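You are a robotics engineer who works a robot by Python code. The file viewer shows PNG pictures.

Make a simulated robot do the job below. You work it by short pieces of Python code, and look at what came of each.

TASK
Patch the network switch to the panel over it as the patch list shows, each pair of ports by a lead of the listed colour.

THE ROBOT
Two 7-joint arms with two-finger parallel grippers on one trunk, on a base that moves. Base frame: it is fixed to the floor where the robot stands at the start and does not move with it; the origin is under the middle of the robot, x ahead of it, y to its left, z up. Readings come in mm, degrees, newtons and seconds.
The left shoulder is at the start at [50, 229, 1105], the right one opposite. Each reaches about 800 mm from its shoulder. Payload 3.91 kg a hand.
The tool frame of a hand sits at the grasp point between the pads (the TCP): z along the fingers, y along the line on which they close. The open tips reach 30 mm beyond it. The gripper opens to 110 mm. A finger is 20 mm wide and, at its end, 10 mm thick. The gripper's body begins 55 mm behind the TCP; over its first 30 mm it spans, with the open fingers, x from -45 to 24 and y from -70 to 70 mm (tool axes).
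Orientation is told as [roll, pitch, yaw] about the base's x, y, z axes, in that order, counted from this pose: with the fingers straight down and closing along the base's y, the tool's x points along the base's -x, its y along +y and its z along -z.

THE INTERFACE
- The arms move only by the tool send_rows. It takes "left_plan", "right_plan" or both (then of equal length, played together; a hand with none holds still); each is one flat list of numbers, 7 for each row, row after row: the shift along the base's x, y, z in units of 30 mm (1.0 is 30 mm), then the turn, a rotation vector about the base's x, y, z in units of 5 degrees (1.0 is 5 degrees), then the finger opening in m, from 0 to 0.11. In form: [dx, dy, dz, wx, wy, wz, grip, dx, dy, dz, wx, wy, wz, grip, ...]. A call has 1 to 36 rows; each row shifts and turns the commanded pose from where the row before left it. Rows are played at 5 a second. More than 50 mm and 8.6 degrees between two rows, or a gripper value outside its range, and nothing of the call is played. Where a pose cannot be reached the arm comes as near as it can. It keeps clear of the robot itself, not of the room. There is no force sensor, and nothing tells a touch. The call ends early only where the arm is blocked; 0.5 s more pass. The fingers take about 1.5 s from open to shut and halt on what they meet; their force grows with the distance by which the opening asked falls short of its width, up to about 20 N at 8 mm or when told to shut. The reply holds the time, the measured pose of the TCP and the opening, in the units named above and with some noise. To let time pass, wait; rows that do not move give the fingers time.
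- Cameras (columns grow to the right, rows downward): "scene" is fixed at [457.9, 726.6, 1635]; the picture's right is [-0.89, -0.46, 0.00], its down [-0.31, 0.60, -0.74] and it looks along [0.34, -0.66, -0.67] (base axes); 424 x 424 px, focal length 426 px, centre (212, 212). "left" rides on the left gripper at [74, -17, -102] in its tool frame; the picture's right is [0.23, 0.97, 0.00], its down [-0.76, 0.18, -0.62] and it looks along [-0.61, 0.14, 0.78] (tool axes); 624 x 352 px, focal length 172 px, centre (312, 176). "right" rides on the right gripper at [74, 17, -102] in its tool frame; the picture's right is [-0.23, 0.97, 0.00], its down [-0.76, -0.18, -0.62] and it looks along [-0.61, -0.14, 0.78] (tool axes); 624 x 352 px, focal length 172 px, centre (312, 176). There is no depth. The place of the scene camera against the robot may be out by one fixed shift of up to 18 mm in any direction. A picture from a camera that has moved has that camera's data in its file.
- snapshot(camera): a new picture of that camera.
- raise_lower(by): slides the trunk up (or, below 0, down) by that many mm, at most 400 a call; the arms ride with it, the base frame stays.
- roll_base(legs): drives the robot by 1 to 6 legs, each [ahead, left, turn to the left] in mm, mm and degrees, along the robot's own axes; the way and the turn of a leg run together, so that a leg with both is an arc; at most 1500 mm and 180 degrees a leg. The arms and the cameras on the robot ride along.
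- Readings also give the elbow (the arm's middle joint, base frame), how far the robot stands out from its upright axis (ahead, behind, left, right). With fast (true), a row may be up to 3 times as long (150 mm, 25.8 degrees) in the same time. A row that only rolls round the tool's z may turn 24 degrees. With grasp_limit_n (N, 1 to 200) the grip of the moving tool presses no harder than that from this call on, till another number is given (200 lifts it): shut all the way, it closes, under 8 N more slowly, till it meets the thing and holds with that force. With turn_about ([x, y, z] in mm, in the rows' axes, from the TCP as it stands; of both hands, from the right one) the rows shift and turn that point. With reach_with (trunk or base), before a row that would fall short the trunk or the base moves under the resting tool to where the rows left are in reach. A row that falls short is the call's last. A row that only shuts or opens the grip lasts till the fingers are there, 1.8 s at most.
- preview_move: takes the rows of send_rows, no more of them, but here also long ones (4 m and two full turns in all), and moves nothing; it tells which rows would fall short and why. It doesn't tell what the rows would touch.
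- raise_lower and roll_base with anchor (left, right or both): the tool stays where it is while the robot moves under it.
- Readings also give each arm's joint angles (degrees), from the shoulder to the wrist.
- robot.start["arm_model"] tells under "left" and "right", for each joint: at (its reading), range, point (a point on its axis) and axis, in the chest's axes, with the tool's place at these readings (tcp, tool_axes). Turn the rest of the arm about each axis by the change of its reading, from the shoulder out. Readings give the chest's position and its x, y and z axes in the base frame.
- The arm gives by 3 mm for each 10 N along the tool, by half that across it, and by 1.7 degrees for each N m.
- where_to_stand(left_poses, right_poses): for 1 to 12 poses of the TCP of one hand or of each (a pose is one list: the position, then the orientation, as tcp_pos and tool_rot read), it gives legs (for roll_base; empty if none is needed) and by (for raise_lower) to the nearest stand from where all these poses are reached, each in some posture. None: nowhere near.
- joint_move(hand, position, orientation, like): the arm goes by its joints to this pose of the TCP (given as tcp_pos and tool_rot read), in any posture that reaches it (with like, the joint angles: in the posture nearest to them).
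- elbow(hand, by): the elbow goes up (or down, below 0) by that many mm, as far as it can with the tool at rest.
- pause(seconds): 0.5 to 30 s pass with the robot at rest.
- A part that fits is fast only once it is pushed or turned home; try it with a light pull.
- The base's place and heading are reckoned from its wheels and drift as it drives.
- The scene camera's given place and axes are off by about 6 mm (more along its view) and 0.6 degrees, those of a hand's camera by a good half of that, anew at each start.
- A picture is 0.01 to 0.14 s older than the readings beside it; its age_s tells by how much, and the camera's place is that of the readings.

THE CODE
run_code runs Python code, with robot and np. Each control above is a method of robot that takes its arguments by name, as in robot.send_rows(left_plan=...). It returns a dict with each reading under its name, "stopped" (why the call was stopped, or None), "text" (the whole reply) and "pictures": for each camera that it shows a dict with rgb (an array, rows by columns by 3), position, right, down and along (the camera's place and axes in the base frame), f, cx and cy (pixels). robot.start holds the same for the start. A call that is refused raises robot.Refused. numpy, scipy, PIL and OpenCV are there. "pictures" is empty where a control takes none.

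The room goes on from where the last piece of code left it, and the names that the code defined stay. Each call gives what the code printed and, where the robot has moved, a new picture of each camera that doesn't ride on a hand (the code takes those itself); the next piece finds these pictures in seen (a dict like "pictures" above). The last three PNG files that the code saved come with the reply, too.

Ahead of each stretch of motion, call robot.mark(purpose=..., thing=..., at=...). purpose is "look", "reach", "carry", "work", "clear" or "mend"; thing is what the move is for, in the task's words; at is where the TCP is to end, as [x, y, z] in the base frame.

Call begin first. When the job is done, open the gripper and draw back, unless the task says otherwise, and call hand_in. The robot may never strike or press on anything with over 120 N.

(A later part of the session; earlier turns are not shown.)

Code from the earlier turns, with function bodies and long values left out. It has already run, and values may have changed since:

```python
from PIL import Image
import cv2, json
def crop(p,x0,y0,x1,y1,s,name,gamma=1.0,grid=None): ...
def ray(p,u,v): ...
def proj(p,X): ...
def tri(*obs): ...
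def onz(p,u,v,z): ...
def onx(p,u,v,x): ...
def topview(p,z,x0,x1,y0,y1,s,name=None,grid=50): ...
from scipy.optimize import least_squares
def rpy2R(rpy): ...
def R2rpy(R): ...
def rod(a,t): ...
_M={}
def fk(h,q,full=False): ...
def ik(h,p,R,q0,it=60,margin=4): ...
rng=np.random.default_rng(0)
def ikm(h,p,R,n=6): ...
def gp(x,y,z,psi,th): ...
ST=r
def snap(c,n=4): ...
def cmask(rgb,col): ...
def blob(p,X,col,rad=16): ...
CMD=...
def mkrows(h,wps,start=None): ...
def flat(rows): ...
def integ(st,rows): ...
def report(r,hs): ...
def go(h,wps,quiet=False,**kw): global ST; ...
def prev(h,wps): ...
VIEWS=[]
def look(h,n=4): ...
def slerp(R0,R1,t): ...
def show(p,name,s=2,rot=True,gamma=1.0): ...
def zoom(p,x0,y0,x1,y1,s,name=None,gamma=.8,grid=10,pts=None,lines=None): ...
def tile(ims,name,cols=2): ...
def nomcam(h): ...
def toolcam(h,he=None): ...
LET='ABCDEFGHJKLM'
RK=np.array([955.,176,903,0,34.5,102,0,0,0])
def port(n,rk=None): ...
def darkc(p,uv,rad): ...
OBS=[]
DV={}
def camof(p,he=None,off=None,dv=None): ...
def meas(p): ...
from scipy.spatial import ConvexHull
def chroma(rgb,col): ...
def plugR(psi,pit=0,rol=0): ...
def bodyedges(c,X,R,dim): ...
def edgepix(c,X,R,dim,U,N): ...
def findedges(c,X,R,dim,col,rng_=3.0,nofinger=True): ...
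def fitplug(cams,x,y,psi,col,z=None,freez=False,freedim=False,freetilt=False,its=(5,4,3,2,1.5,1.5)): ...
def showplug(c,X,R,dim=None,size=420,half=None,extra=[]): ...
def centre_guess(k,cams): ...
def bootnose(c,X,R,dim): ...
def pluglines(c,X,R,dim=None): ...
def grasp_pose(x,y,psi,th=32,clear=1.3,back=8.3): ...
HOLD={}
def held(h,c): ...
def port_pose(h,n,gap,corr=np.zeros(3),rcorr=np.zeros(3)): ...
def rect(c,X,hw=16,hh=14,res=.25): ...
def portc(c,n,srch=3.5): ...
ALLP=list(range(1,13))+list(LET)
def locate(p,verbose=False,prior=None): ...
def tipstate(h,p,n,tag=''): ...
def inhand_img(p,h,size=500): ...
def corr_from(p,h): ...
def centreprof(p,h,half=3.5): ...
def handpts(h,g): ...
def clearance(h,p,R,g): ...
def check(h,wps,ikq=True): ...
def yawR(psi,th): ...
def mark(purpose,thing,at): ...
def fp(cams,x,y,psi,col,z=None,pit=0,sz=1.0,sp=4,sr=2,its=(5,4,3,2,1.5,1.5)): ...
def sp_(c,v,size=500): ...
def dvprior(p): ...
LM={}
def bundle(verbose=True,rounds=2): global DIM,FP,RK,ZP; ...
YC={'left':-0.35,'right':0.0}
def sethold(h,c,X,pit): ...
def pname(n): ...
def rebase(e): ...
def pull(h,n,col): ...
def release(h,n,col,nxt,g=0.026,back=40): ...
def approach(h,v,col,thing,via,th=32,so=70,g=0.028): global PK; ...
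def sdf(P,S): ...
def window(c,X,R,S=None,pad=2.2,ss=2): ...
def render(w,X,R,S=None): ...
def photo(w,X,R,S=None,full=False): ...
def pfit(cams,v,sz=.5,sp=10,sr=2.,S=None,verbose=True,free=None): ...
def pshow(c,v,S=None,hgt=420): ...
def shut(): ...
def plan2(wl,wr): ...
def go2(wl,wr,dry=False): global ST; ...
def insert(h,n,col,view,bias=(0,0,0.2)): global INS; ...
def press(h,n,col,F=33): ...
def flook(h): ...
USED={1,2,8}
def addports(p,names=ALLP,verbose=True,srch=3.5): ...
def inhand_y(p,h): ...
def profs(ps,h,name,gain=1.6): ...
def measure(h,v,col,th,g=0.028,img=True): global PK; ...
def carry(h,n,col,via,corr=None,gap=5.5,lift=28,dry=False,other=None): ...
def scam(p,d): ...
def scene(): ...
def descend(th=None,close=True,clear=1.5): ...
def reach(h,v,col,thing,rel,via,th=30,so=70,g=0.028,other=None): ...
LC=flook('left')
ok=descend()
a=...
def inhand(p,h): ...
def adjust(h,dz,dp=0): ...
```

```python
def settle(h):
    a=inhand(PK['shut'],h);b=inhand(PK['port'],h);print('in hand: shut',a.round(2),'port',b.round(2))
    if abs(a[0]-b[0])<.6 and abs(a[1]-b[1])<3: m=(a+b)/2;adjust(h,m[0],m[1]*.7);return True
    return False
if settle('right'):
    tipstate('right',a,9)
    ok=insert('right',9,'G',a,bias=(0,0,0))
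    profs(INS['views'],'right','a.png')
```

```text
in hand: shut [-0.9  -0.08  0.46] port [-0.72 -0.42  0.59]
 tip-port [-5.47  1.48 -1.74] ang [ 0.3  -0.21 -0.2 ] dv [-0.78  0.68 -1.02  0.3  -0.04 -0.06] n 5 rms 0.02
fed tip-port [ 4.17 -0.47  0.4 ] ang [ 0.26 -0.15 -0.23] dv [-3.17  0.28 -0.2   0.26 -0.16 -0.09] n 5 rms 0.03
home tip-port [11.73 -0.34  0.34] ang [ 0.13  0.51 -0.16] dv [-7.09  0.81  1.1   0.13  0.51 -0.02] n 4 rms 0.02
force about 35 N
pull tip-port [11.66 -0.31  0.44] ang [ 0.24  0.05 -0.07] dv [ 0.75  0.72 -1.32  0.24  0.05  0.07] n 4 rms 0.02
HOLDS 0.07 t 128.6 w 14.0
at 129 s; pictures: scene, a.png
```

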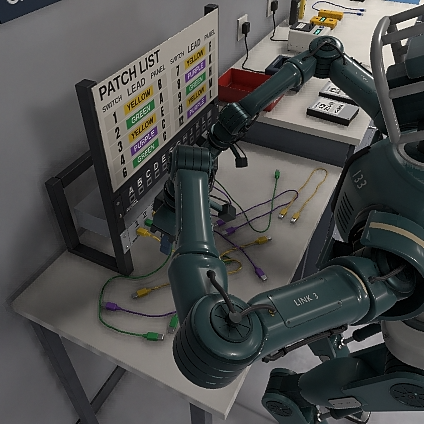

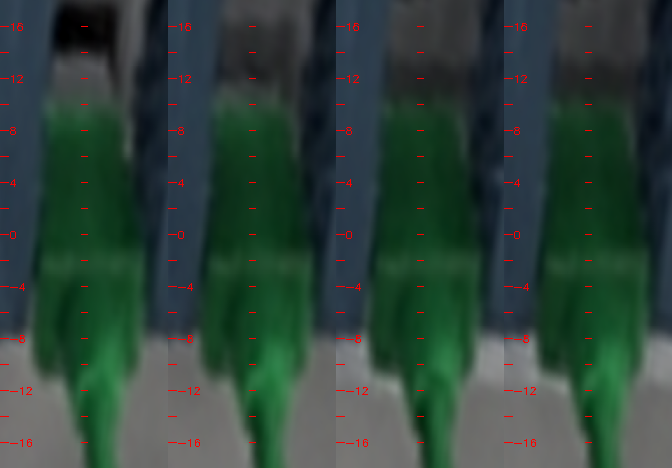

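```python
USED.add(9);YC['right']=-0.3
ch=np.array([375,18.7,1105.])
def family(h,p,R,n=25,chest=None):
    c_=ch if chest is None else chest;rg=_M[h][5];out=[]
    for i in range(n):
        q0=rg[:,0]+(rg[:,1]-rg[:,0])*(.05+.9*rng.random(7));q0[1]=rng.uniform(0,80);q0[2]=rng.uniform(-140,0)
        q,ep,er=ik(h,p-c_,R,q0,it=40,margin=2)
        if ep<1 and er<.5: out.append(np.r_[q,fk(h,q,True)[2][3]+c_])
    return np.array(sorted(out,key=lambda q:(np.sign(q[5]),q[0]))).round(0)
for nm,(x,y,psi) in {'Y4b':(653,-150,90),'P3b':(796,-20,66)}.items():
    pg,Rg=grasp_pose(x,y,psi,th=28)
    for h in('right','left'):
        f=family(h,pg,Rg,14);print(nm,h);print(f[::2] if len(f) else None)
    W=release('right',9,'G',[((pg+CMD['right'][0])/2+[0,-40,110],yawR(psi/2,28),0.028),(pg-Rg[:,2]*70,Rg,0.028),(pg,Rg,0.028)]);check('right',W)
```

```text
Y4b right
[[ -56.  117.   24.  138.   90.  -30.  -30.  560. -482. 1174.]
 [   5.   60.  -21.  138.   76.  -80.  -38.  457. -475.  945.]
 [  26.   73.  -47.  138.   80.  -65.  -34.  484. -502. 1015.]
 [  65.   77.  -90.  138.   83.  -54.  -33.  506. -508. 1068.]
 [  91.   75. -117.  138.   85.  -48.  -32.  520. -506. 1097.]
 [  95.   75. -122.  138.  -95.   46.  148.  523. -505. 1103.]]
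Y4b left
None
18 rows; min clear rack(all,body) table(tips,body) bench: [  4.  16.   2.  68. 112.] at [ 0  0 17 17 15]
right hand would fall short: row 12, 13, 14, 15, 16 (row 12: joint 7 at its end (1 is at the shoulder); short by 24.0 mm and 7.0 degrees; another posture of the arm reaches the last pose; with reach_with the robot looks for a place from which the rows are in reach)
P3b right
[[  16.   -4.  -16.  116.   23. -112.  -37.  528. -182.  813.]
 [  50.   37.  -63.  116.   60.  -75.    2.  628. -382.  944.]
 [  83.   40. -102.  116.   70.  -50.   15.  671. -396. 1069.]
 [ 100.   35. -122.  116.   75.  -36.   21.  687. -373. 1140.]
 [  31.   24.  -40.  116. -131.   92.  169.  585. -323.  864.]
 [  85.   40. -104.  116. -109.   49. -165.  674. -395. 1077.]
 [ 114.   24. -140.  116. -103.   19. -150.  695. -324. 1209.]]
P3b left
[[  77.   -9.  -95.   78.   64. -110.  152.  720.  182. 1033.]
 [  84.  -10. -103.   78.   74. -103.  154.  725.  177. 1067.]]
16 rows; min clear rack(all,body) table(tips,body) bench: [  4.  16.   2.  68. 263.] at [ 0  0 15 15 13]
every row is in reach
at 129 s; pictures: scene
```

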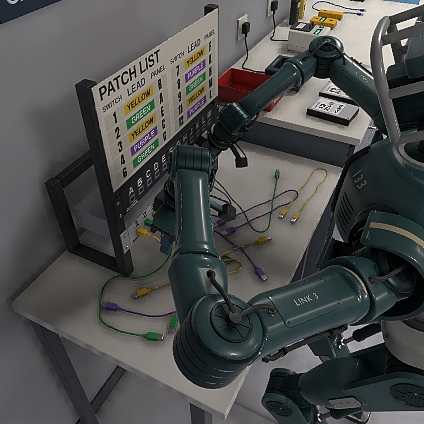

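```python
mark('clear','green plug in switch port 9',CMD['right'][0]+[-26,0,35])
go('right',release('right',9,'G',[]),quiet=True)
mark('reach','purple lead, plug for switch port 12',[800,-45,835])
go('right',[([790,-110,985],yawR(45,24),0.028),([788,-108,982],yawR(46,24),0.028)])
RC=flook('right');show(RC,'a.png');cS=scene();topview(cS,808,580,1000,-450,100,1.7,'b.png');
```

```text
right t 132.0 tcp [ 787.9 -109.   981.9] rot [0.2, -24.1, 45.9] err [-0.1 -1.  -0.1] [ 0.2  0.1 -0. ] w 28.1 q [115.8, 51.0, -108.7, 125.3, -87.1, 60.9, -151.5] elb [616.1, -438.0, 1190.7] chest [375.1, 19.3, 1104.0]
at 132 s; pictures: scene, a.png, b.png
```

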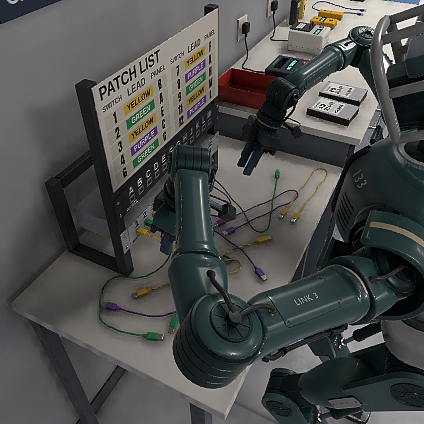

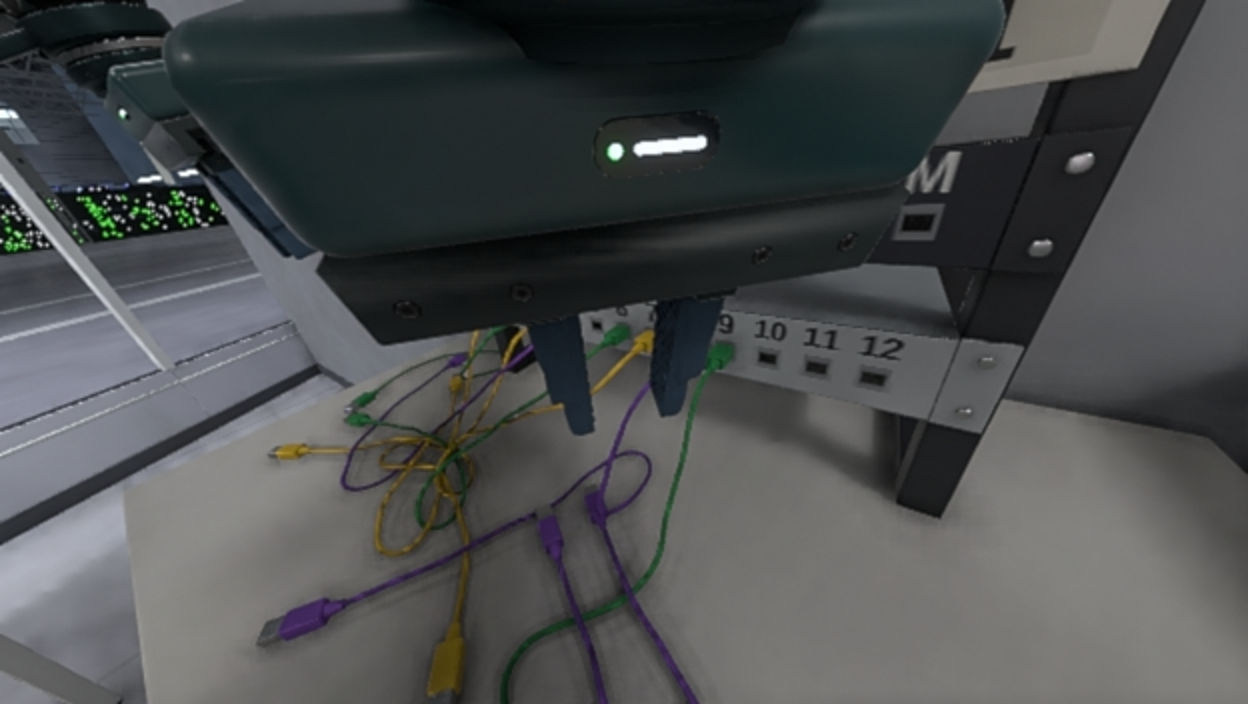

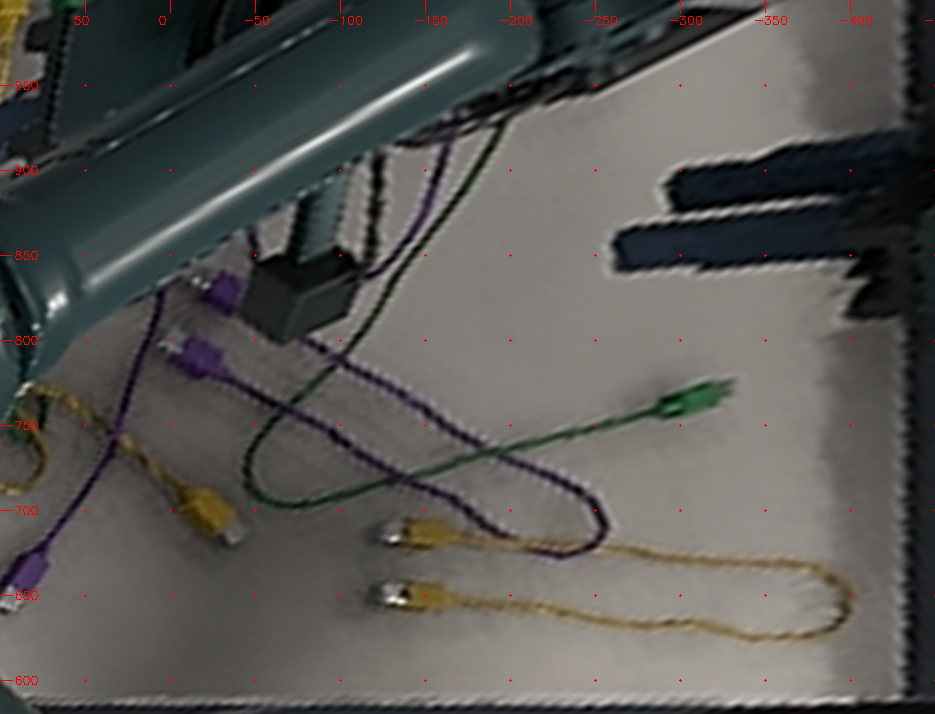

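```python
v=fp([camof(RC)],792,-15,64,'P',sz=.2,its=(7,6,5,4,3,2,1.5))
v=reach('right',v,'P','purple lead, plug for switch port 12',None,[],th=28)
```

```text
plug [791.8 -15.8 806.4  60.9   0.6   4.1] n 30 rms 0.17
every row is in reach [ 93.  93.   2.  68. 263.]
right t 133.5 tcp [766.9 -57.8 894.7] rot [0.5, -27.9, 60.6] err [-1.7 -0.4 -0.2] [ 0.1  0.4 -0. ] w 28.1 q [102.3, 44.7, -113.2, 126.1, -102.8, 47.2, -155.1] elb [657.7, -415.8, 1148.1] chest [375.1, 18.8, 1107.2]  
plug [791.4 -16.9 806.5  58.4  -0.8   0.9] n 34 rms 0.14
at 134 s; pictures: scene, b.png
```

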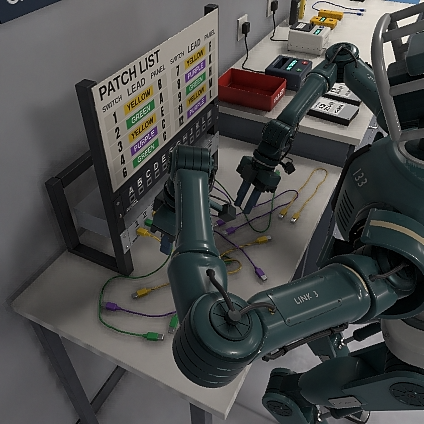

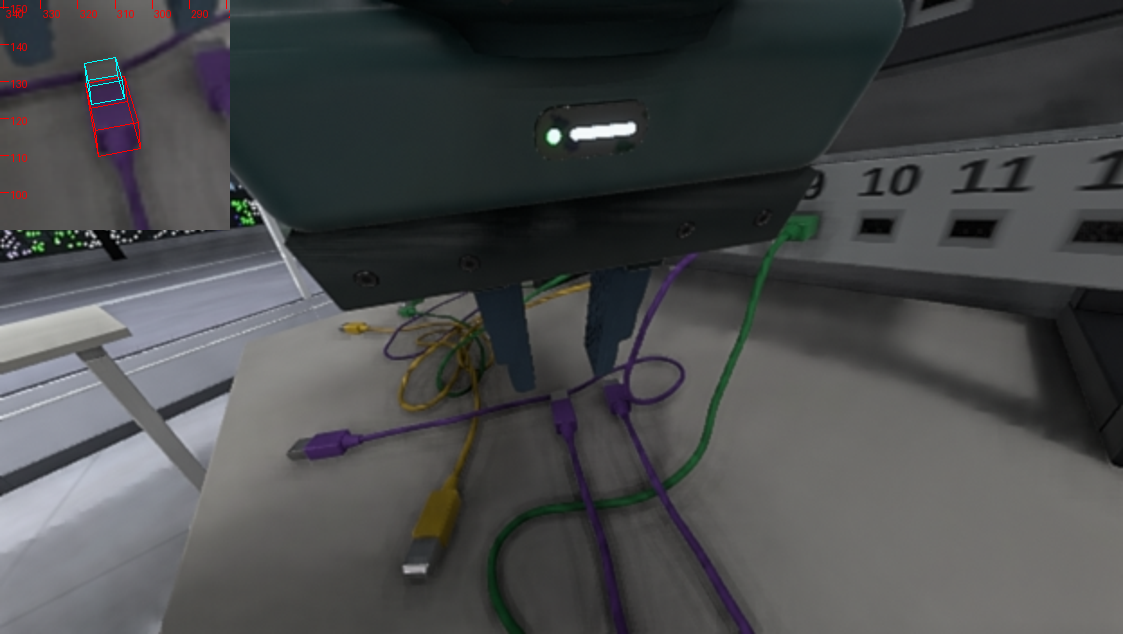

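```python
ok=descend()
if ok:
    th=HOLD['right']['th']
    via=[([770,-85,925],yawR(40,th),0,30),([820,-175,955],yawR(8,th),0,32)]
    a=carry('right',12,'P',via,corr=np.array([-.7,0,-.6]))
    if a is not None: ok=settle('right');tipstate('right',a,12)
```

```text
pfit [791.61 -16.48 806.43  58.95  -0.67   0.47] rms 1.08
right t 134.6 tcp [783.3 -29.3 831.7] rot [0.3, -28.1, 59.0] err [-1.4 -0.3 -1.8] [0.2 0.2 0.2] w 28.1 q [92.6, 36.6, -114.7, 118.3, -115.3, 43.7, -146.9] elb [685.1, -380.1, 1110.1] chest [375.1, 18.8, 1107.2]  
plug [791.7 -16.  806.6  61.6   1.5   1.5] n 43 rms 0.31
pfit [791.72 -15.66 806.44  60.23  -0.69   1.9 ] rms 1.55
hold [-1.42 -0.43 30.19] th 27.3
yaw off 1.3 ok True
width 13.8
every row is in reach [ 22.  29.  16.  82. 188.]
right t 139.0 tcp [ 900.  -198.3  934.5] rot [0.3, -27.1, -0.1] err [-1.8 -0.4 -1.3] [0.3 0.2 0.2] w 13.9 q [105.4, 49.7, -110.1, 108.4, -107.6, 65.2, -115.9] elb [634.2, -432.3, 1158.7] chest [375.1, 18.8, 1106.7]  
pre tip-port [-5.48  0.01 -1.18] ang [0.37 0.22 0.25] dv [-0.58 -0.41 -1.63  0.37  0.22  0.38] n 4 rms 0.05
in hand: shut [-0.09  1.27  0.21] port [ 0.18  0.92 -0.12]
 tip-port [-5.48  0.02 -1.45] ang [0.37 0.98 0.25] dv [-0.58 -0.41 -1.63  0.37  0.22  0.38] n 4 rms 0.05
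at 139 s; pictures: scene, a.png, b.png, c.png
```

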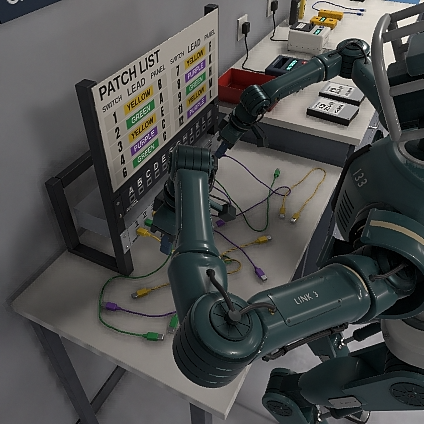

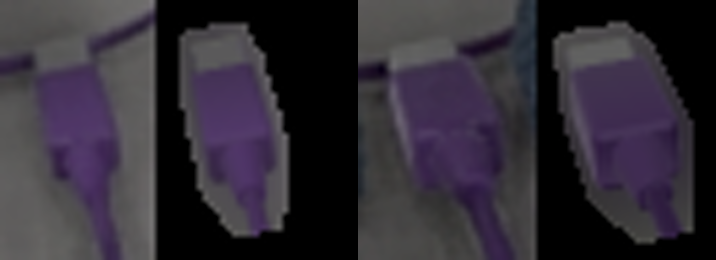

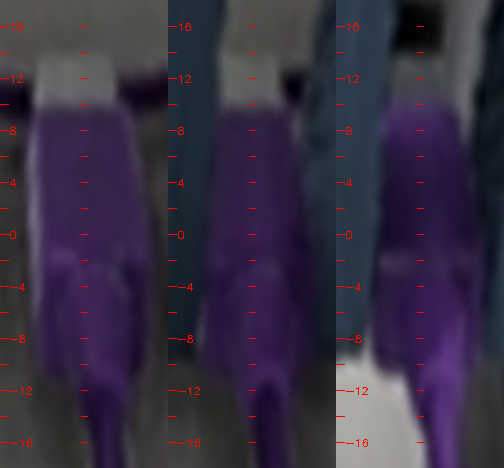

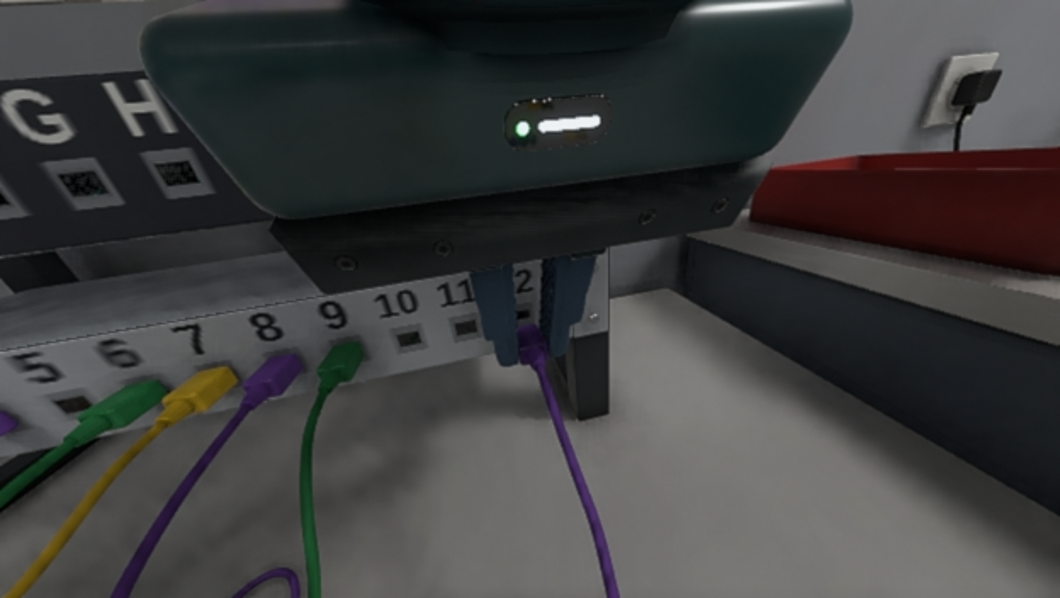

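```python
ok=insert('right',12,'P',a,bias=(0,0,0.2))
profs(INS['views'],'right','a.png')
cS=scene();topview(cS,808,580,1000,-450,100,1.7,'b.png');
```

```text
fed tip-port [ 4.94 -0.12  0.05] ang [ 0.24  0.34 -0.27] dv [-2.08 -0.28 -1.11  0.24  0.34 -0.14] n 4 rms 0.04
home tip-port [14.04  0.03 -0.55] ang [0.38 0.31 0.15] dv [-4.65 -0.38 -0.42  0.38  0.31  0.29] n 3 rms 0.02
force about 22 N
pull tip-port [14.05  0.03 -0.44] ang [0.36 0.21 0.19] dv [ 0.96 -0.4  -2.49  0.36  0.21  0.33] n 3 rms 0.03
HOLDS -0.01 t 142.1 w 13.8
at 142 s; pictures: scene, a.png, b.png
```

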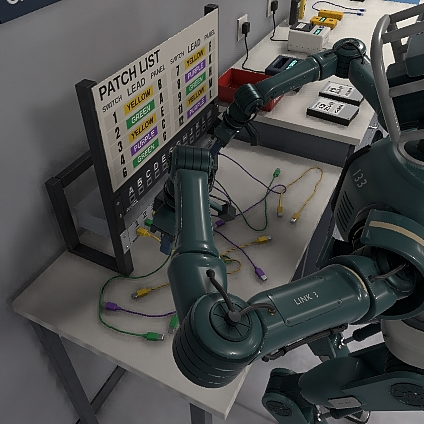

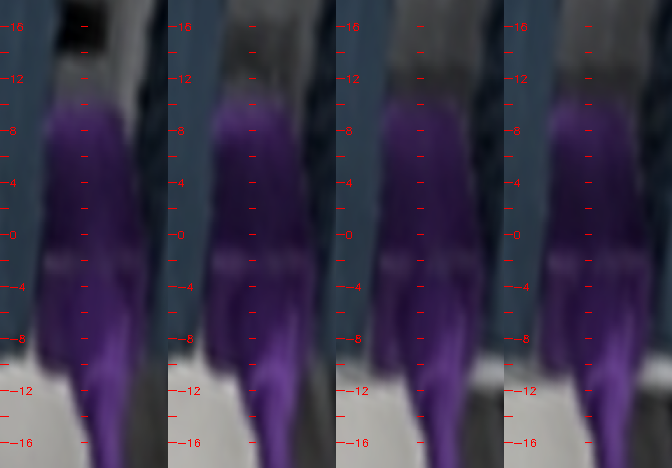

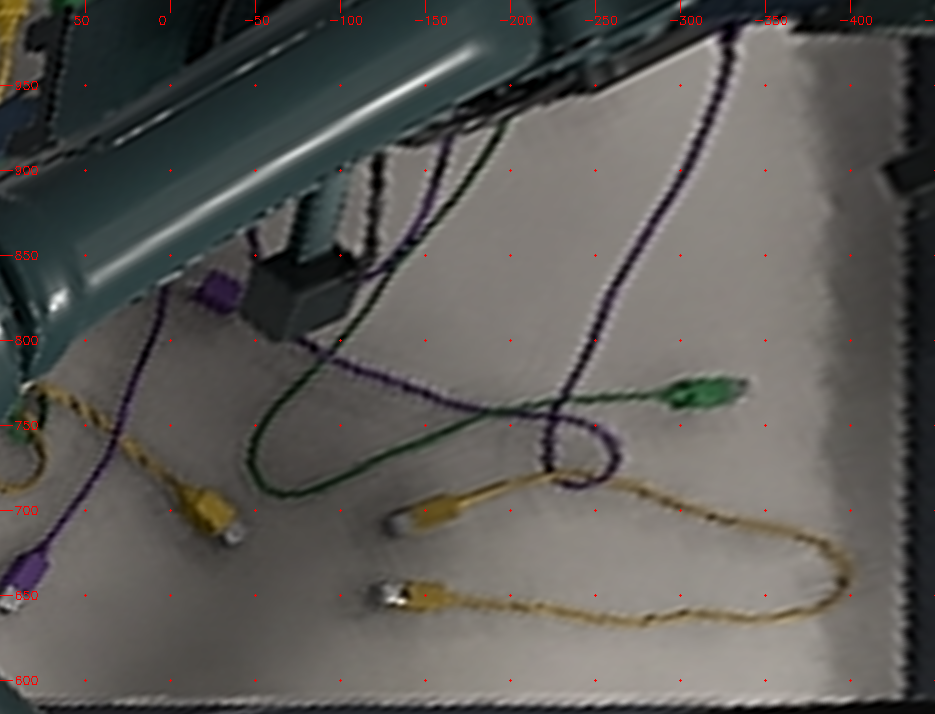

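```python
USED.add(12)
pg,Rg=grasp_pose(650,-150,90,th=28)
def simjoint(h,q0,q1,c_):
    out=[]
    for t in np.linspace(0,1,21):
        q=q0+(q1-q0)*t;x,R,ps,_=fk(h,q,True);out.append(np.r_[x+c_,clearance(h,x+c_,R,.028),(x+c_+handpts(h,.028)@R.T)[:,0].min(),ps[3][2]+c_[2]])
    return np.array(out)
c_=np.array(ST['chest position']);qn=np.array(ST['right_joint angles'])
pa,Ra=np.array([790,-215,1010.]),yawR(25,28);qa,ep,er=ik('right',pa-c_,Ra,qn);print(qa.round(0),ep,er)
pb=pg-Rg[:,2]*110;qb,ep,er=ik('right',pb-c_,Rg,[95,75,-117,138,85,-48,-32]);print(pb,qb.round(0),ep,er)
print(simjoint('right',qa,qb,c_)[::2].round(0))
for n in(11,'M','L','K','H'):
    q,ep,er=ik('right',port(n)+[-27,0,26]-c_,yawR(0,30),[100,45,-110,108,72,-65,70]);print(n,q.round(0),round(ep,1))
for nm,(x,y,psi) in {'G3b':(768,-316,-85),'Y4a':(700,-155,110),'P3a':(829,-37,66),'Y3b':(700,-22,-135)}.items():
    p_,R_=grasp_pose(x,y,psi,th=28);q,ep,er=ik('right',p_-c_,R_,[100,45,-110,108,72,-65,70-psi]);print(nm,q.round(0),round(ep,1))
```

```text
[ 109.   71.  -95.  130.  -93.   73. -145.] 8.978773409479992e-05 4.459528394751953e-05
[ 650.         -216.3789052   930.21348432] [ 94.  91. -95. 140. 108. -68. -45.] 1.3417958889400188 0.36018344964830956
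[[ 790. -215. 1010.  114.  114.  179.  245.  179.  645. 1141.]
 [ 752. -154. 1017.  147.  147.  178.  218.  210.  623. 1135.]
 [ 729. -111. 1053.  175.  175.  216.  226.  222.  612. 1130.]
 [ 730.  -92. 1100.  153.  153.  267.  235.  198.  627. 1125.]
 [ 755.  -99. 1136.  131.  131.  313.  261.  185.  629. 1120.]
 [ 791. -126. 1144.  117.  124.  333.  281.  176.  616. 1116.]
 [ 821. -162. 1118.   86.  118.  296.  247.  171.  609. 1113.]
 [ 826. -194. 1064.   88.  143.  230.  200.  170.  603. 1110.]
 [ 796. -215. 1000.  113.  142.  163.  173.  128.  596. 1107.]
 [ 734. -221.  950.  165.  165.  110.  152.  100.  597. 1105.]
 [ 651. -217.  930.  224.  224.   99.  165.   96.  582. 1104.]]
11 [ 95.  45. -97. 106.  65. -72.  66.] 0.0
M [106.  49. -93. 104.  78. -79.  56.] 0.0
L [106.  44. -93. 103.  77. -80.  60.] 0.0
K [106.  39. -93. 102.  77. -80.  64.] 0.0
H [106.  28. -93.  97.  76. -82.  71.] 0.0
G3b [  89.   56. -110.  118.   65.  -96.  150.] 0.0
Y4a [ 77.  67. -97. 122. 101. -62. -62.] 0.0
P3a [ 78.  42. -95. 110.  75. -53.   4.] 0.0
Y3b [ 116.   -8. -143.   87.  153.  -69.  168.] 23.3
at 142 s; pictures: none, as the robot has not moved
```

```python
mark('clear','purple plug in switch port 12',pa)
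go('right',release('right',12,'P',[(pa,Ra,0.028)]))
def jmove(h,p,R,like):
    global ST
    r=robot.joint_move(hand=h,position=[float(x) for x in p],orientation=[float(x) for x in R2rpy(R)],like=[float(x) for x in like]);ST=r
    CMD[h]=[np.array(p,float),R,CMD[h][2]];report(r,[h]);return r
mark('reach','yellow lead, plug for switch port 11',pg)
pb=pg-Rg[:,2]*80
jmove('right',pb,Rg,[94,85,-100,138,100,-62,-42])
v=measure('right',[650,-150,806,90],'Y',28)
```

```text
right t 144.4 tcp [ 786.9 -214.9 1008.8] rot [0.0, -28.0, 24.8] err [-3.1  0.1 -1.2] [-0.   0.  -0.2] w 28.1 q [117.9, 71.1, -105.5, 130.4, -92.4, 69.6, -143.9] elb [531.5, -495.9, 1157.3] chest [375.5, 20.2, 1106.6]  
right t 149.2 tcp [ 648.6 -202.3  903.6] rot [0.1, -28.2, 89.8] err [-1.4 -0.  -0.1] [ 0.2  0.1 -0.2] w 28.1 q [89.2, 87.9, -98.1, 141.0, 101.6, -62.5, -41.8] elb [458.3, -517.3, 1103.6] chest [375.4, 20.1, 1106.1]  
plug [ 648.7 -149.4  806.6   86.7   -1.7    1.8] n 33 rms 0.12
at 149 s; pictures: scene, b.png
```

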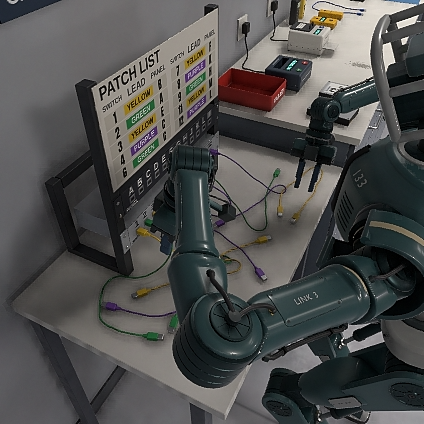

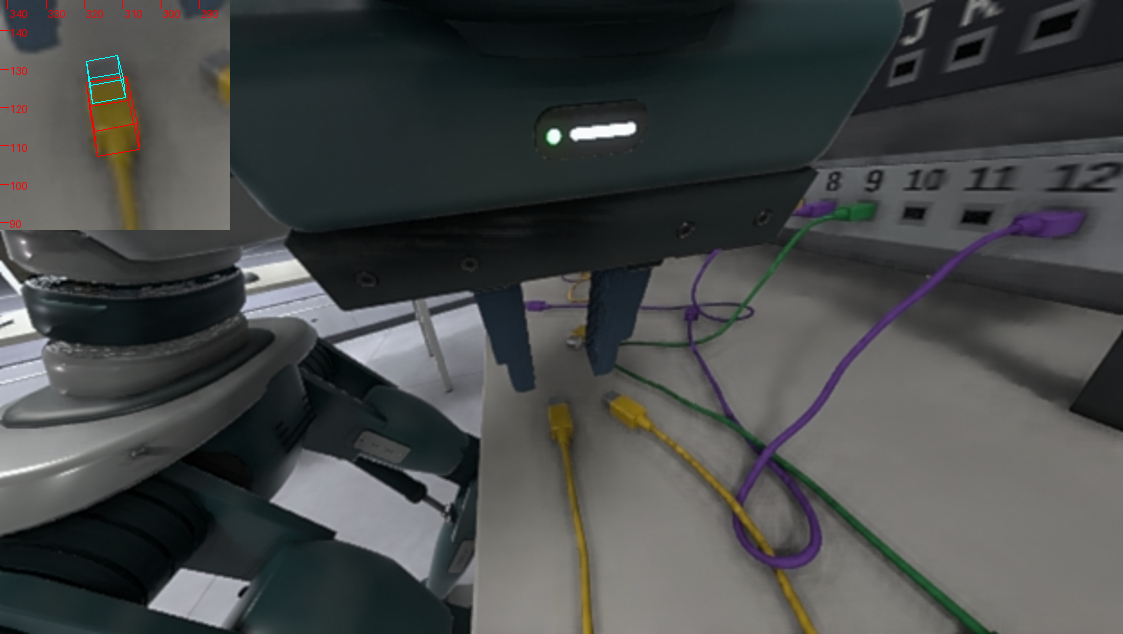

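```python
ok=descend()
if ok:
    th=HOLD['right']['th']
    via=[([715,-175,920],yawR(58,th),0,30),([820,-168,955],yawR(10,th),0,32)]
    a=carry('right',11,'Y',via,corr=np.array([-.7,0,-.6]))
    if a is not None: ok=settle('right');tipstate('right',a,11)
```

```text
pfit [ 648.76 -148.94  806.47   85.53   -0.74   -0.21] rms 1.09
right t 150.6 tcp [ 648.6 -164.3  835.2] rot [0.2, -28.1, 85.2] err [ 0.6 -0.6  1.6] [ 0.1  0.2 -0.2] w 28.1 q [78.4, 77.7, -104.9, 140.3, 80.1, -49.6, -25.5] elb [506.1, -507.0, 1084.7] chest [375.4, 20.1, 1106.1]  
plug [ 649.5 -148.2  806.7   85.5   -1.8    1.2] n 42 rms 0.2
pfit [ 649.43 -147.53  806.53   85.43   -1.15    2.1 ] rms 1.17
hold [-1.17  0.4  32.13] th 26.9
yaw off 0.1 ok True
width 14.1
every row is in reach [ 22.  29.  16.  82. 148.]
right t 155.3 tcp [ 902.2 -164.   937.7] rot [0.4, -27.1, -0.3] err [ 0.8 -0.  -0. ] [ 0.4 -0.2  0. ] w 14.1 q [93.2, 45.7, -93.2, 107.3, 67.6, -76.0, 65.2] elb [653.0, -419.4, 1111.0] chest [376.4, 18.5, 1102.2]  
pre tip-port [-3.79  0.8   0.31] ang [ 0.2  -0.1  -0.31] dv [ 0.96  0.82 -0.36  0.2  -0.1  -0.17] n 3 rms 0.02
in hand: shut [-0.25 -0.13  0.45] port [ 0.25 -0.92  0.15]
 tip-port [-3.79  0.8   0.47] ang [ 0.2  -0.47 -0.31] dv [ 0.96  0.82 -0.36  0.2  -0.1  -0.17] n 3 rms 0.02
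at 155 s; pictures: scene, a.png, b.png, c.png
```

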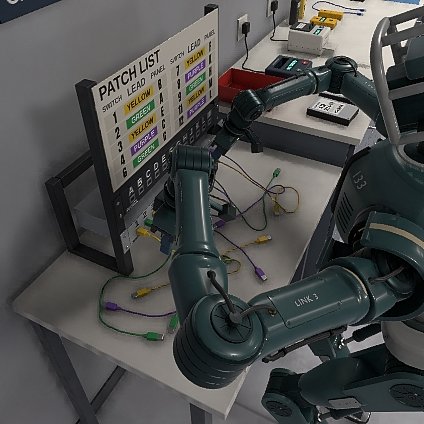

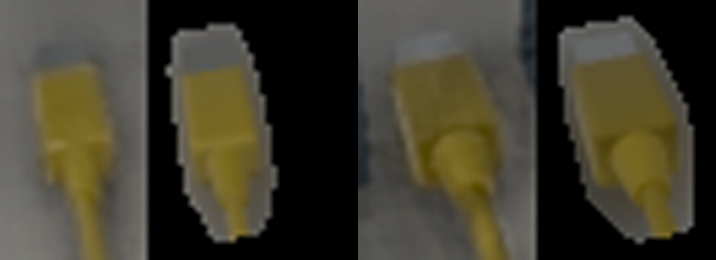

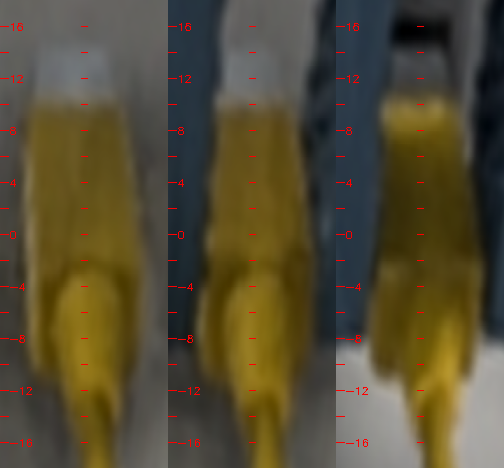

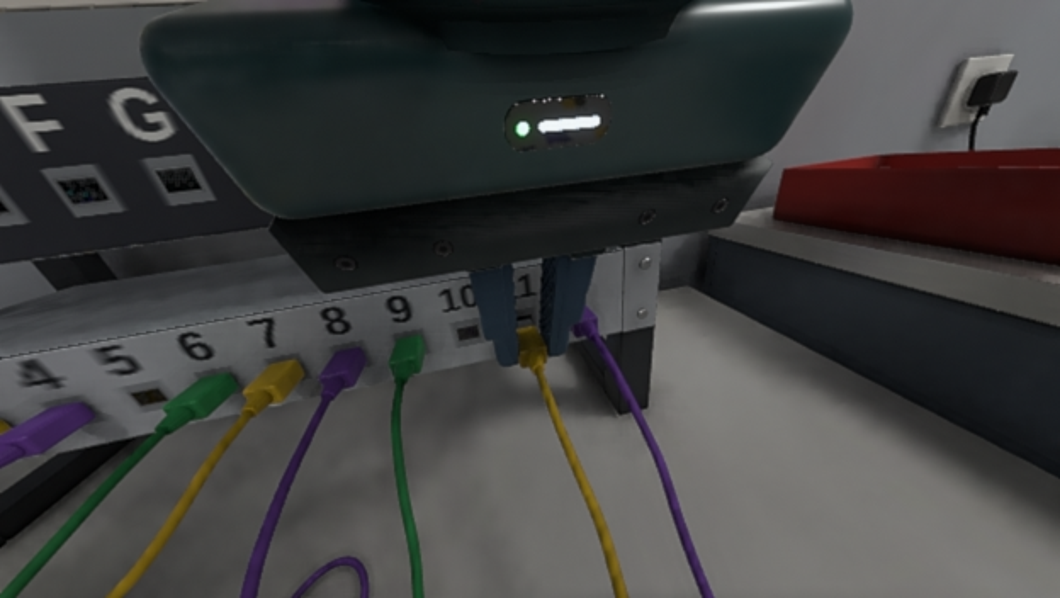

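```python
def gmask(h,g):
    m=np.zeros((352,624),np.uint8);up=lambda P:np.array([[624-x/2,352-y/2] for x,y in P],np.int32)
    if h=='left': P=[(160,0),(258,142),(335,250),(920,340),(1022,235),(1020,210),(1225,0)]
    else: P=[(200,0),(155,50),(310,265),(378,352),(870,275),(920,185),(1010,0)]
    cv2.fillPoly(m,[up(P)],1);tc=toolcam(h)
    for s in(1,-1):
        Q=np.array([[x,s*(g/2+t),z] for x in(-11,11) for z,ts in((31,(-1,12)),(8,(-1,19)),(-50,(-1,24))) for t in ts]);p=proj(tc,Q);cv2.fillPoly(m,[p[ConvexHull(p).vertices].astype(np.int32)],1)
    return cv2.dilate(m,np.ones((3,3)))
def markpos(n): return port(n)+[0,0,21.]
def visible(c,p,X,hw,hh):
    Y,Z=np.meshgrid(np.linspace(-hw,hw,7),np.linspace(-hh,hh,7));Q=X+np.stack([0*Y,Y,Z],-1)
    if ((Q-c['position'])@c['along']).min()<40: return False
    uv=proj(c,Q)
    if uv[...,0].min()<2 or uv[...,0].max()>621 or uv[...,1].min()<2 or uv[...,1].max()>349: return False
    m=p.get('gm')
    if m is None: m=p['gm']=gmask(p['cam'],p['st'][p['cam']+'_grip_width'])
    return not m[uv[...,1].astype(int),uv[...,0].astype(int)].any()
TPL={}
def maketpl():
    good=[p for p in VIEWS if not p.get('skip') and sum(o[0]==p['id'] and not isinstance(o[1],tuple) for o in OBS)>=4 and p['id'] in DV]
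    for n in ALLP:
        X=markpos(n);cand=[]
        for p in good:
            c=camof(p)
            if not visible(c,p,X,12,11): continue
            im=rect(c,X,12,11)[0]
            if np.percentile(im.max(2)-im.min(2),99)>17: continue
            uv=proj(c,X+np.array([[0,0,0],[0,1,0],[0,0,1]]));sv=np.linalg.svd(uv[1:]-uv[0])[1];d=X-c['position'];obl=abs(d[0])/np.linalg.norm(d)
            cand.append((sv[1]*obl**2,p['id'],im.mean(2)))
        if cand:
            cand.sort(key=lambda t:-t[0]);TPL[n]=cand[0]
maketpl()
print({n:(round(t[0],2),t[1]) for n,t in TPL.items()})
nz=lambda g:np.clip((g-g.min())/(np.ptp(g)+1e-6)*255,0,255).astype(np.uint8)
Image.fromarray(np.vstack([np.hstack([nz(TPL[n][2]) if n in TPL else np.zeros((89,97),np.uint8) for n in row]) for row in(list(LET),range(1,13))])).save('a.png')
```

```text
{1: (np.float64(0.86), 45), 2: (np.float64(0.71), 14), 3: (np.float64(1.02), 11), 4: (np.float64(0.88), 11), 5: (np.float64(0.72), 11), 6: (np.float64(1.0), 66), 7: (np.float64(0.87), 66), 8: (np.float64(0.95), 59), 9: (np.float64(0.86), 52), 10: (np.float64(0.97), 36), 11: (np.float64(0.84), 36), 12: (np.float64(0.69), 36), 'A': (np.float64(0.16), 0), 'B': (np.float64(0.17), 0), 'C': (np.float64(1.18), 27), 'D': (np.float64(0.16), 0), 'E': (np.float64(0.92), 73), 'F': (np.float64(0.67), 6), 'G': (np.float64(1.15), 37), 'H': (np.float64(1.06), 37), 'J': (np.float64(0.69), 64), 'K': (np.float64(0.22), 42), 'L': (np.float64(0.7), 33), 'M': (np.float64(0.7), 33)}
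at 155 s; pictures: a.png
```

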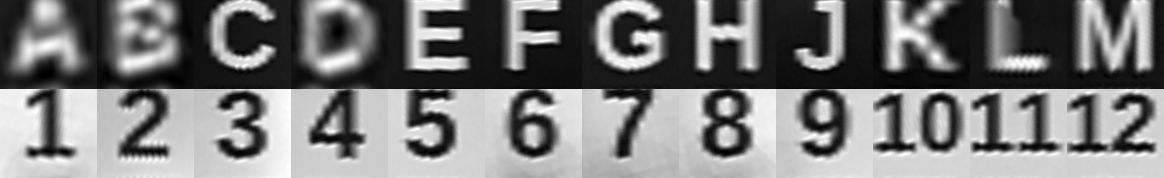

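```python
def markc(c,p,n,srch=3.):
    if n not in TPL or TPL[n][0]<.5: return None
    X=markpos(n)
    if not visible(c,p,X,11,10): return None
    im,ys,zs,ok=rect(c,X,11+srch,10+srch);core=im[int(srch*4):-int(srch*4),int(srch*4):-int(srch*4)]
    if np.percentile(core.max(2)-core.min(2),99)>17: return None
    T=cv2.GaussianBlur(TPL[n][2],(0,0),2)[4:-4,4:-4];m=cv2.matchTemplate(cv2.GaussianBlur(im.mean(2),(0,0),2),T,cv2.TM_CCOEFF_NORMED);i,j=np.unravel_index(m.argmax(),m.shape)
    if m[i,j]<.9 or min(i,j)==0 or i==m.shape[0]-1 or j==m.shape[1]-1: return None
    f=lambda a,b,c_:.5*(a-c_)/(a-2*b+c_);d=np.array([srch-.25*(j+f(*m[i,j-1:j+2])),srch-.25*(i+f(*m[i-1:i+2,j]))])
    Rk=plugR(RK[3]);return X,proj(c,X+d[0]*Rk[:,1]+d[1]*Rk[:,2])
def locate(p,verbose=False,prior=None):
    if prior is not None: DV[p['id']]=np.array(prior,float)
    for rep in range(2):
        n=addports(p,verbose=verbose and rep==1,srch=5 if rep==0 else 2.5);c=camof(p)
        ob=[(port(o[1]),o[2],.12) for o in OBS if o[0]==p['id']];mk=[q for q in(markc(c,p,k,4. if rep==0 else 2.) for k in ALLP) if q is not None];ob+=[(q[0],q[1],.22) for q in mk]
        if not ob: print('no ports');p['nports']=(0,0);return camof(p)
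        Xs=np.array([o[0] for o in ob]);uv=np.array([o[1] for o in ob]);sg=np.array([o[2] for o in ob])[:,None];d0=np.zeros(6) if prior is None else np.array(prior,float)
        f=lambda d:np.r_[((proj(camof(p,dv=d),Xs)-uv)/sg).ravel(),(d-d0)/[1.5,1.5,1.5,.25,.25,.25]]
        s=least_squares(f,DV.get(p['id'],np.zeros(6)),loss='soft_l1');DV[p['id']]=s.x
    p['nports']=(n,len(mk));p['rms']=float(np.sqrt(((s.fun[:-6].reshape(-1,2)*sg)**2).mean()))
    return camof(p)
locate(a,prior=.7*dvprior(a));e=tipstate('right',a,11)
if abs(e[1]-.8)<.6:
    ok=insert('right',11,'Y',a,bias=(0,0,0.1))
    profs(INS['views'],'right','a.png')
```

```text
tip-port [-3.97  0.88  0.68] ang [ 0.14  0.12 -0.08] dv [1.07 0.77 0.27 0.14 0.49 0.05] n (3, 5) rms 0.31
fed tip-port [ 4.34 -0.33  1.07] ang [-0.07  0.56 -0.1 ] dv [-1.05  0.53  1.97 -0.06  0.56  0.04] n (3, 6) rms 0.37
home tip-port [11.84 -0.04  0.64] ang [-0.06  0.43 -0.26] dv [-5.16  1.21  1.8  -0.06  0.43 -0.12] n (3, 6) rms 0.54
force about 34 N
pull tip-port [12.3   0.11  0.44] ang [0.01 0.25 0.15] dv [ 2.93  1.03 -0.55  0.01  0.25  0.28] n (2, 6) rms 0.24
HOLDS -0.46 t 158.5 w 14.0
at 159 s; pictures: scene, a.png
```

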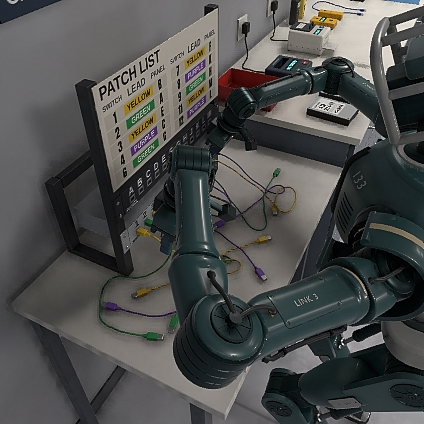

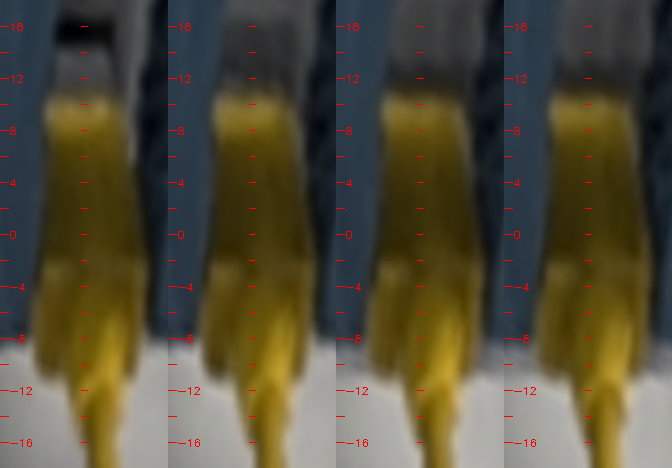

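```python
USED.add(11)
c=camof(a)
for k in ALLP:
    q=markc(c,a,k,2.)
    if q is not None: print(k,(q[1]-proj(c,q[0])).round(2),end='; ')
print([(o[1],(o[2]-proj(c,port(o[1]))).round(2)) for o in OBS if o[0]==a['id']])
W=release('right',11,'Y',[([730,-270,1040],yawR(20,8),0.028),([728,-272,1042],yawR(20,8),0.028)])
mark('clear','yellow plug in switch port 11',W[-1][0])
go('right',W)
RD=flook('right');show(RD,'a.png');LD=flook('left');show(LD,'b.png')
cS=scene();topview(cS,808,580,1000,-450,440,1.5,'c.png');
```

```text
5 [-1.18  0.07]; 6 [ 0.18 -0.16]; 7 [-0.06  0.06]; 8 [-0.13  0.02]; 9 [-0.05  0.04]; [(10, array([ 0.11, -0.06])), ('F', array([ 0.11, -0.04])), ('G', array([-0.09,  0.08]))]
right t 161.1 tcp [ 728.7 -269.8 1042.3] rot [0.0, -8.1, 19.9] err [0.7 2.2 0.3] [ 0.  -0.1 -0.1] w 28.3 q [103.7, 74.3, -79.1, 126.2, 103.0, -100.1, 34.0] elb [526.0, -503.3, 1137.8] chest [376.3, 19.7, 1109.3]
at 161 s; pictures: scene, a.png, b.png, c.png
```

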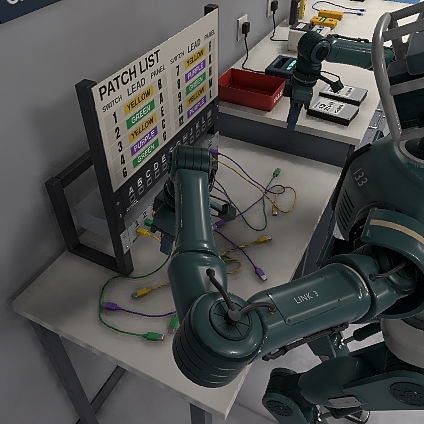

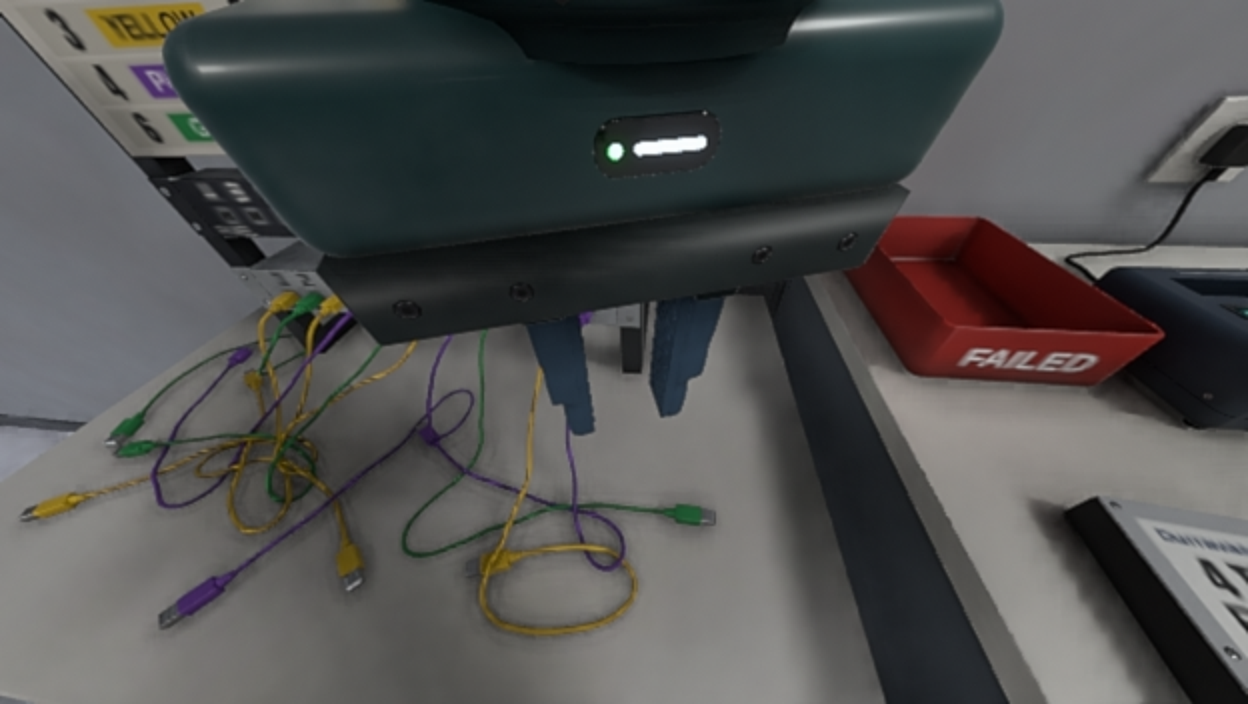

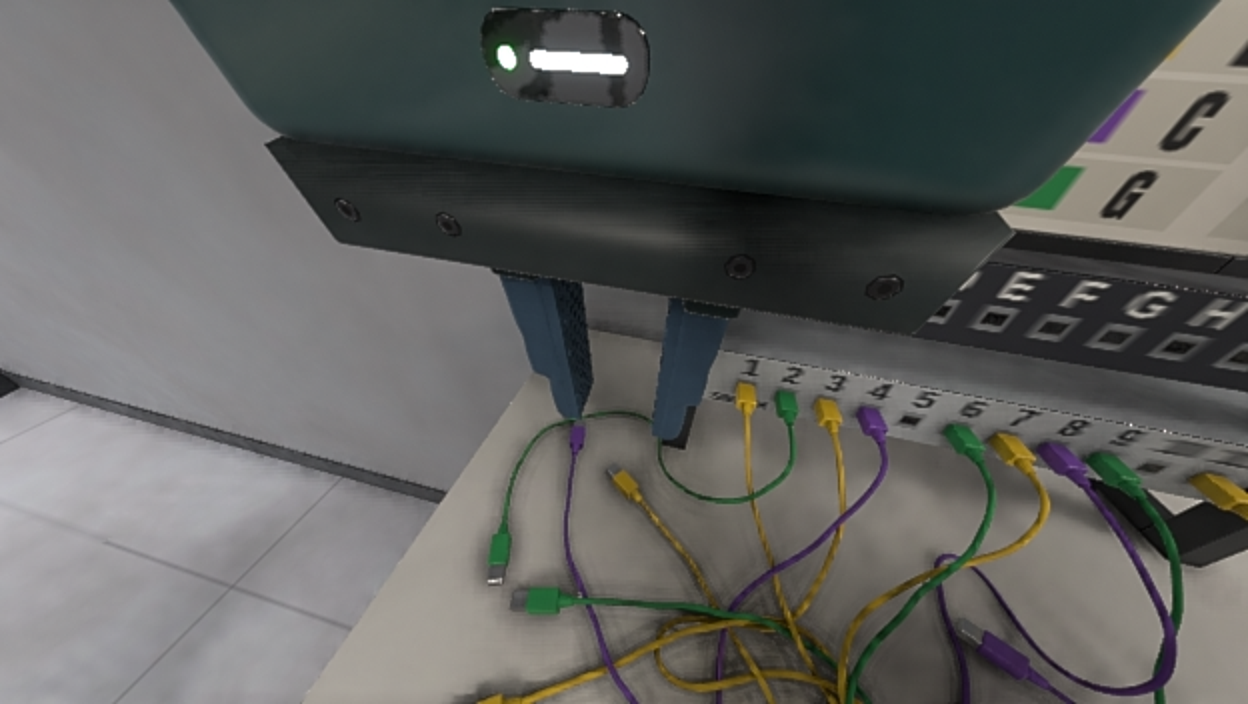

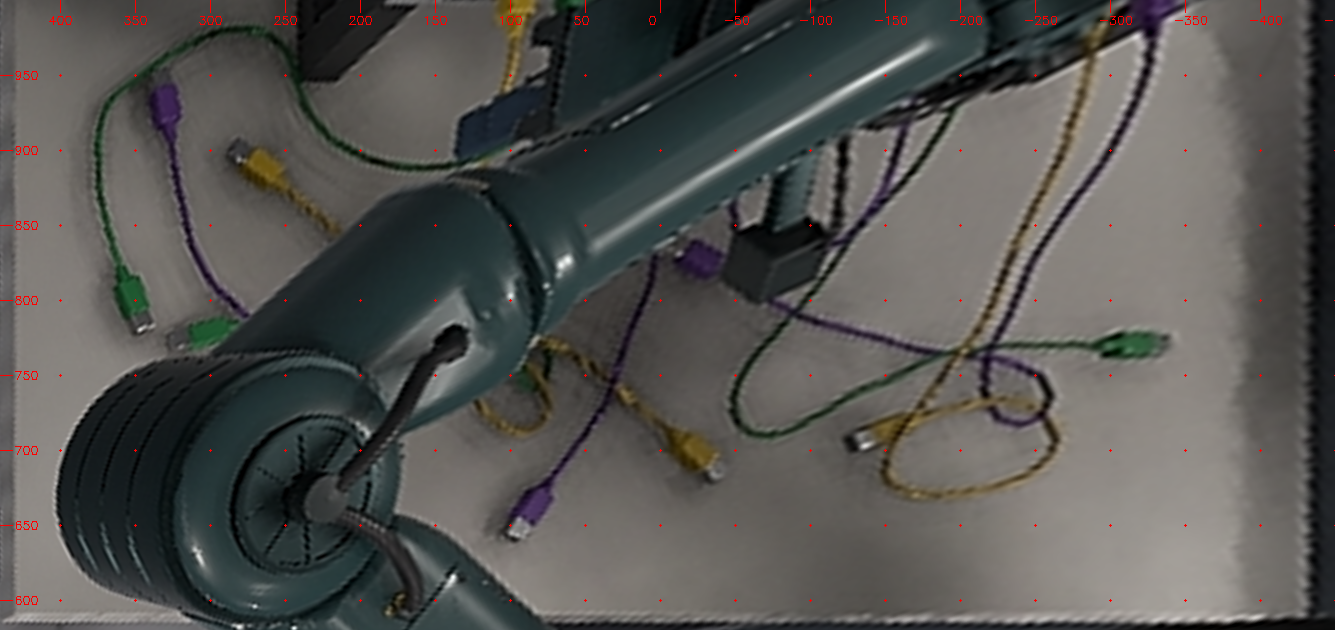

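```python
for q in VIEWS[7:14]: q['skip']=True
TPL.clear();maketpl();TPL.pop('L',None)
def locate(p,verbose=False,prior=None):
    if prior is not None: DV[p['id']]=np.array(prior,float)
    for rep in range(2):
        n=addports(p,verbose=verbose and rep==1,srch=5 if rep==0 else 2.5);c=camof(p)
        ob=[(port(o[1]),o[2],.12) for o in OBS if o[0]==p['id']];mk=[q for q in(markc(c,p,k,4. if rep==0 else 2.) for k in ALLP) if q is not None];ob+=[(q[0],q[1],.25) for q in mk]
        if not ob: print('no ports');p['nports']=(0,0);return camof(p)
        Xs=np.array([o[0] for o in ob]);uv=np.array([o[1] for o in ob]);sg=np.array([o[2] for o in ob])[:,None];d0=np.zeros(6) if prior is None else np.array(prior,float)
        for k in range(3):
            f=lambda d:np.r_[((proj(camof(p,dv=d),Xs)-uv)/sg).ravel(),(d-d0)/[1.5,1.5,1.5,.25,.25,.25]]
            s=least_squares(f,DV.get(p['id'],np.zeros(6)),loss='soft_l1');DV[p['id']]=s.x
            e=np.linalg.norm(s.fun[:-6].reshape(-1,2),axis=1);rms=float(np.sqrt(((s.fun[:-6].reshape(-1,2)*sg)**2).mean()))
            if e.max()<2.2 or len(e)<=4: break
            kp=np.arange(len(e))!=e.argmax();Xs,uv,sg=Xs[kp],uv[kp],sg[kp]
    p['nports']=(n,len(mk),len(Xs));p['rms']=rms
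    return camof(p)
cL=locate(LD,prior=dvprior(LD));cR=camof(RD)
LOOSE={'Y1a':(886,262,50),'G1b':(803,353,200),'P1a':(930,329,8),'G2a':(778,300,100),'Y2a':(715,335,120),'Y3b':(703,-18,-130),'P2b':(665,86,150),'P3a':(828,-26,66),'G3b':(770,-315,-88),'Y4a':(715,-152,105)}
ims=[]
for k,(x,y,psi) in LOOSE.items():
    for c in ([cL] if k in('Y1a','G1b','P1a','G2a','P3a') else [])+[cR]:
        uv=proj(c,[x,y,807]);d=(np.array([x,y,807])-c['position'])@c['along'];hf=int(40*172/d)+2;u,v=int(uv[0]),int(uv[1])
        ims.append(zoom(c,u-hf,v-hf,u+hf,v+hf,250/(2*hf),grid=None))
tile(ims,'a.png',5)
```

```text
at 161 s; pictures: a.png
```

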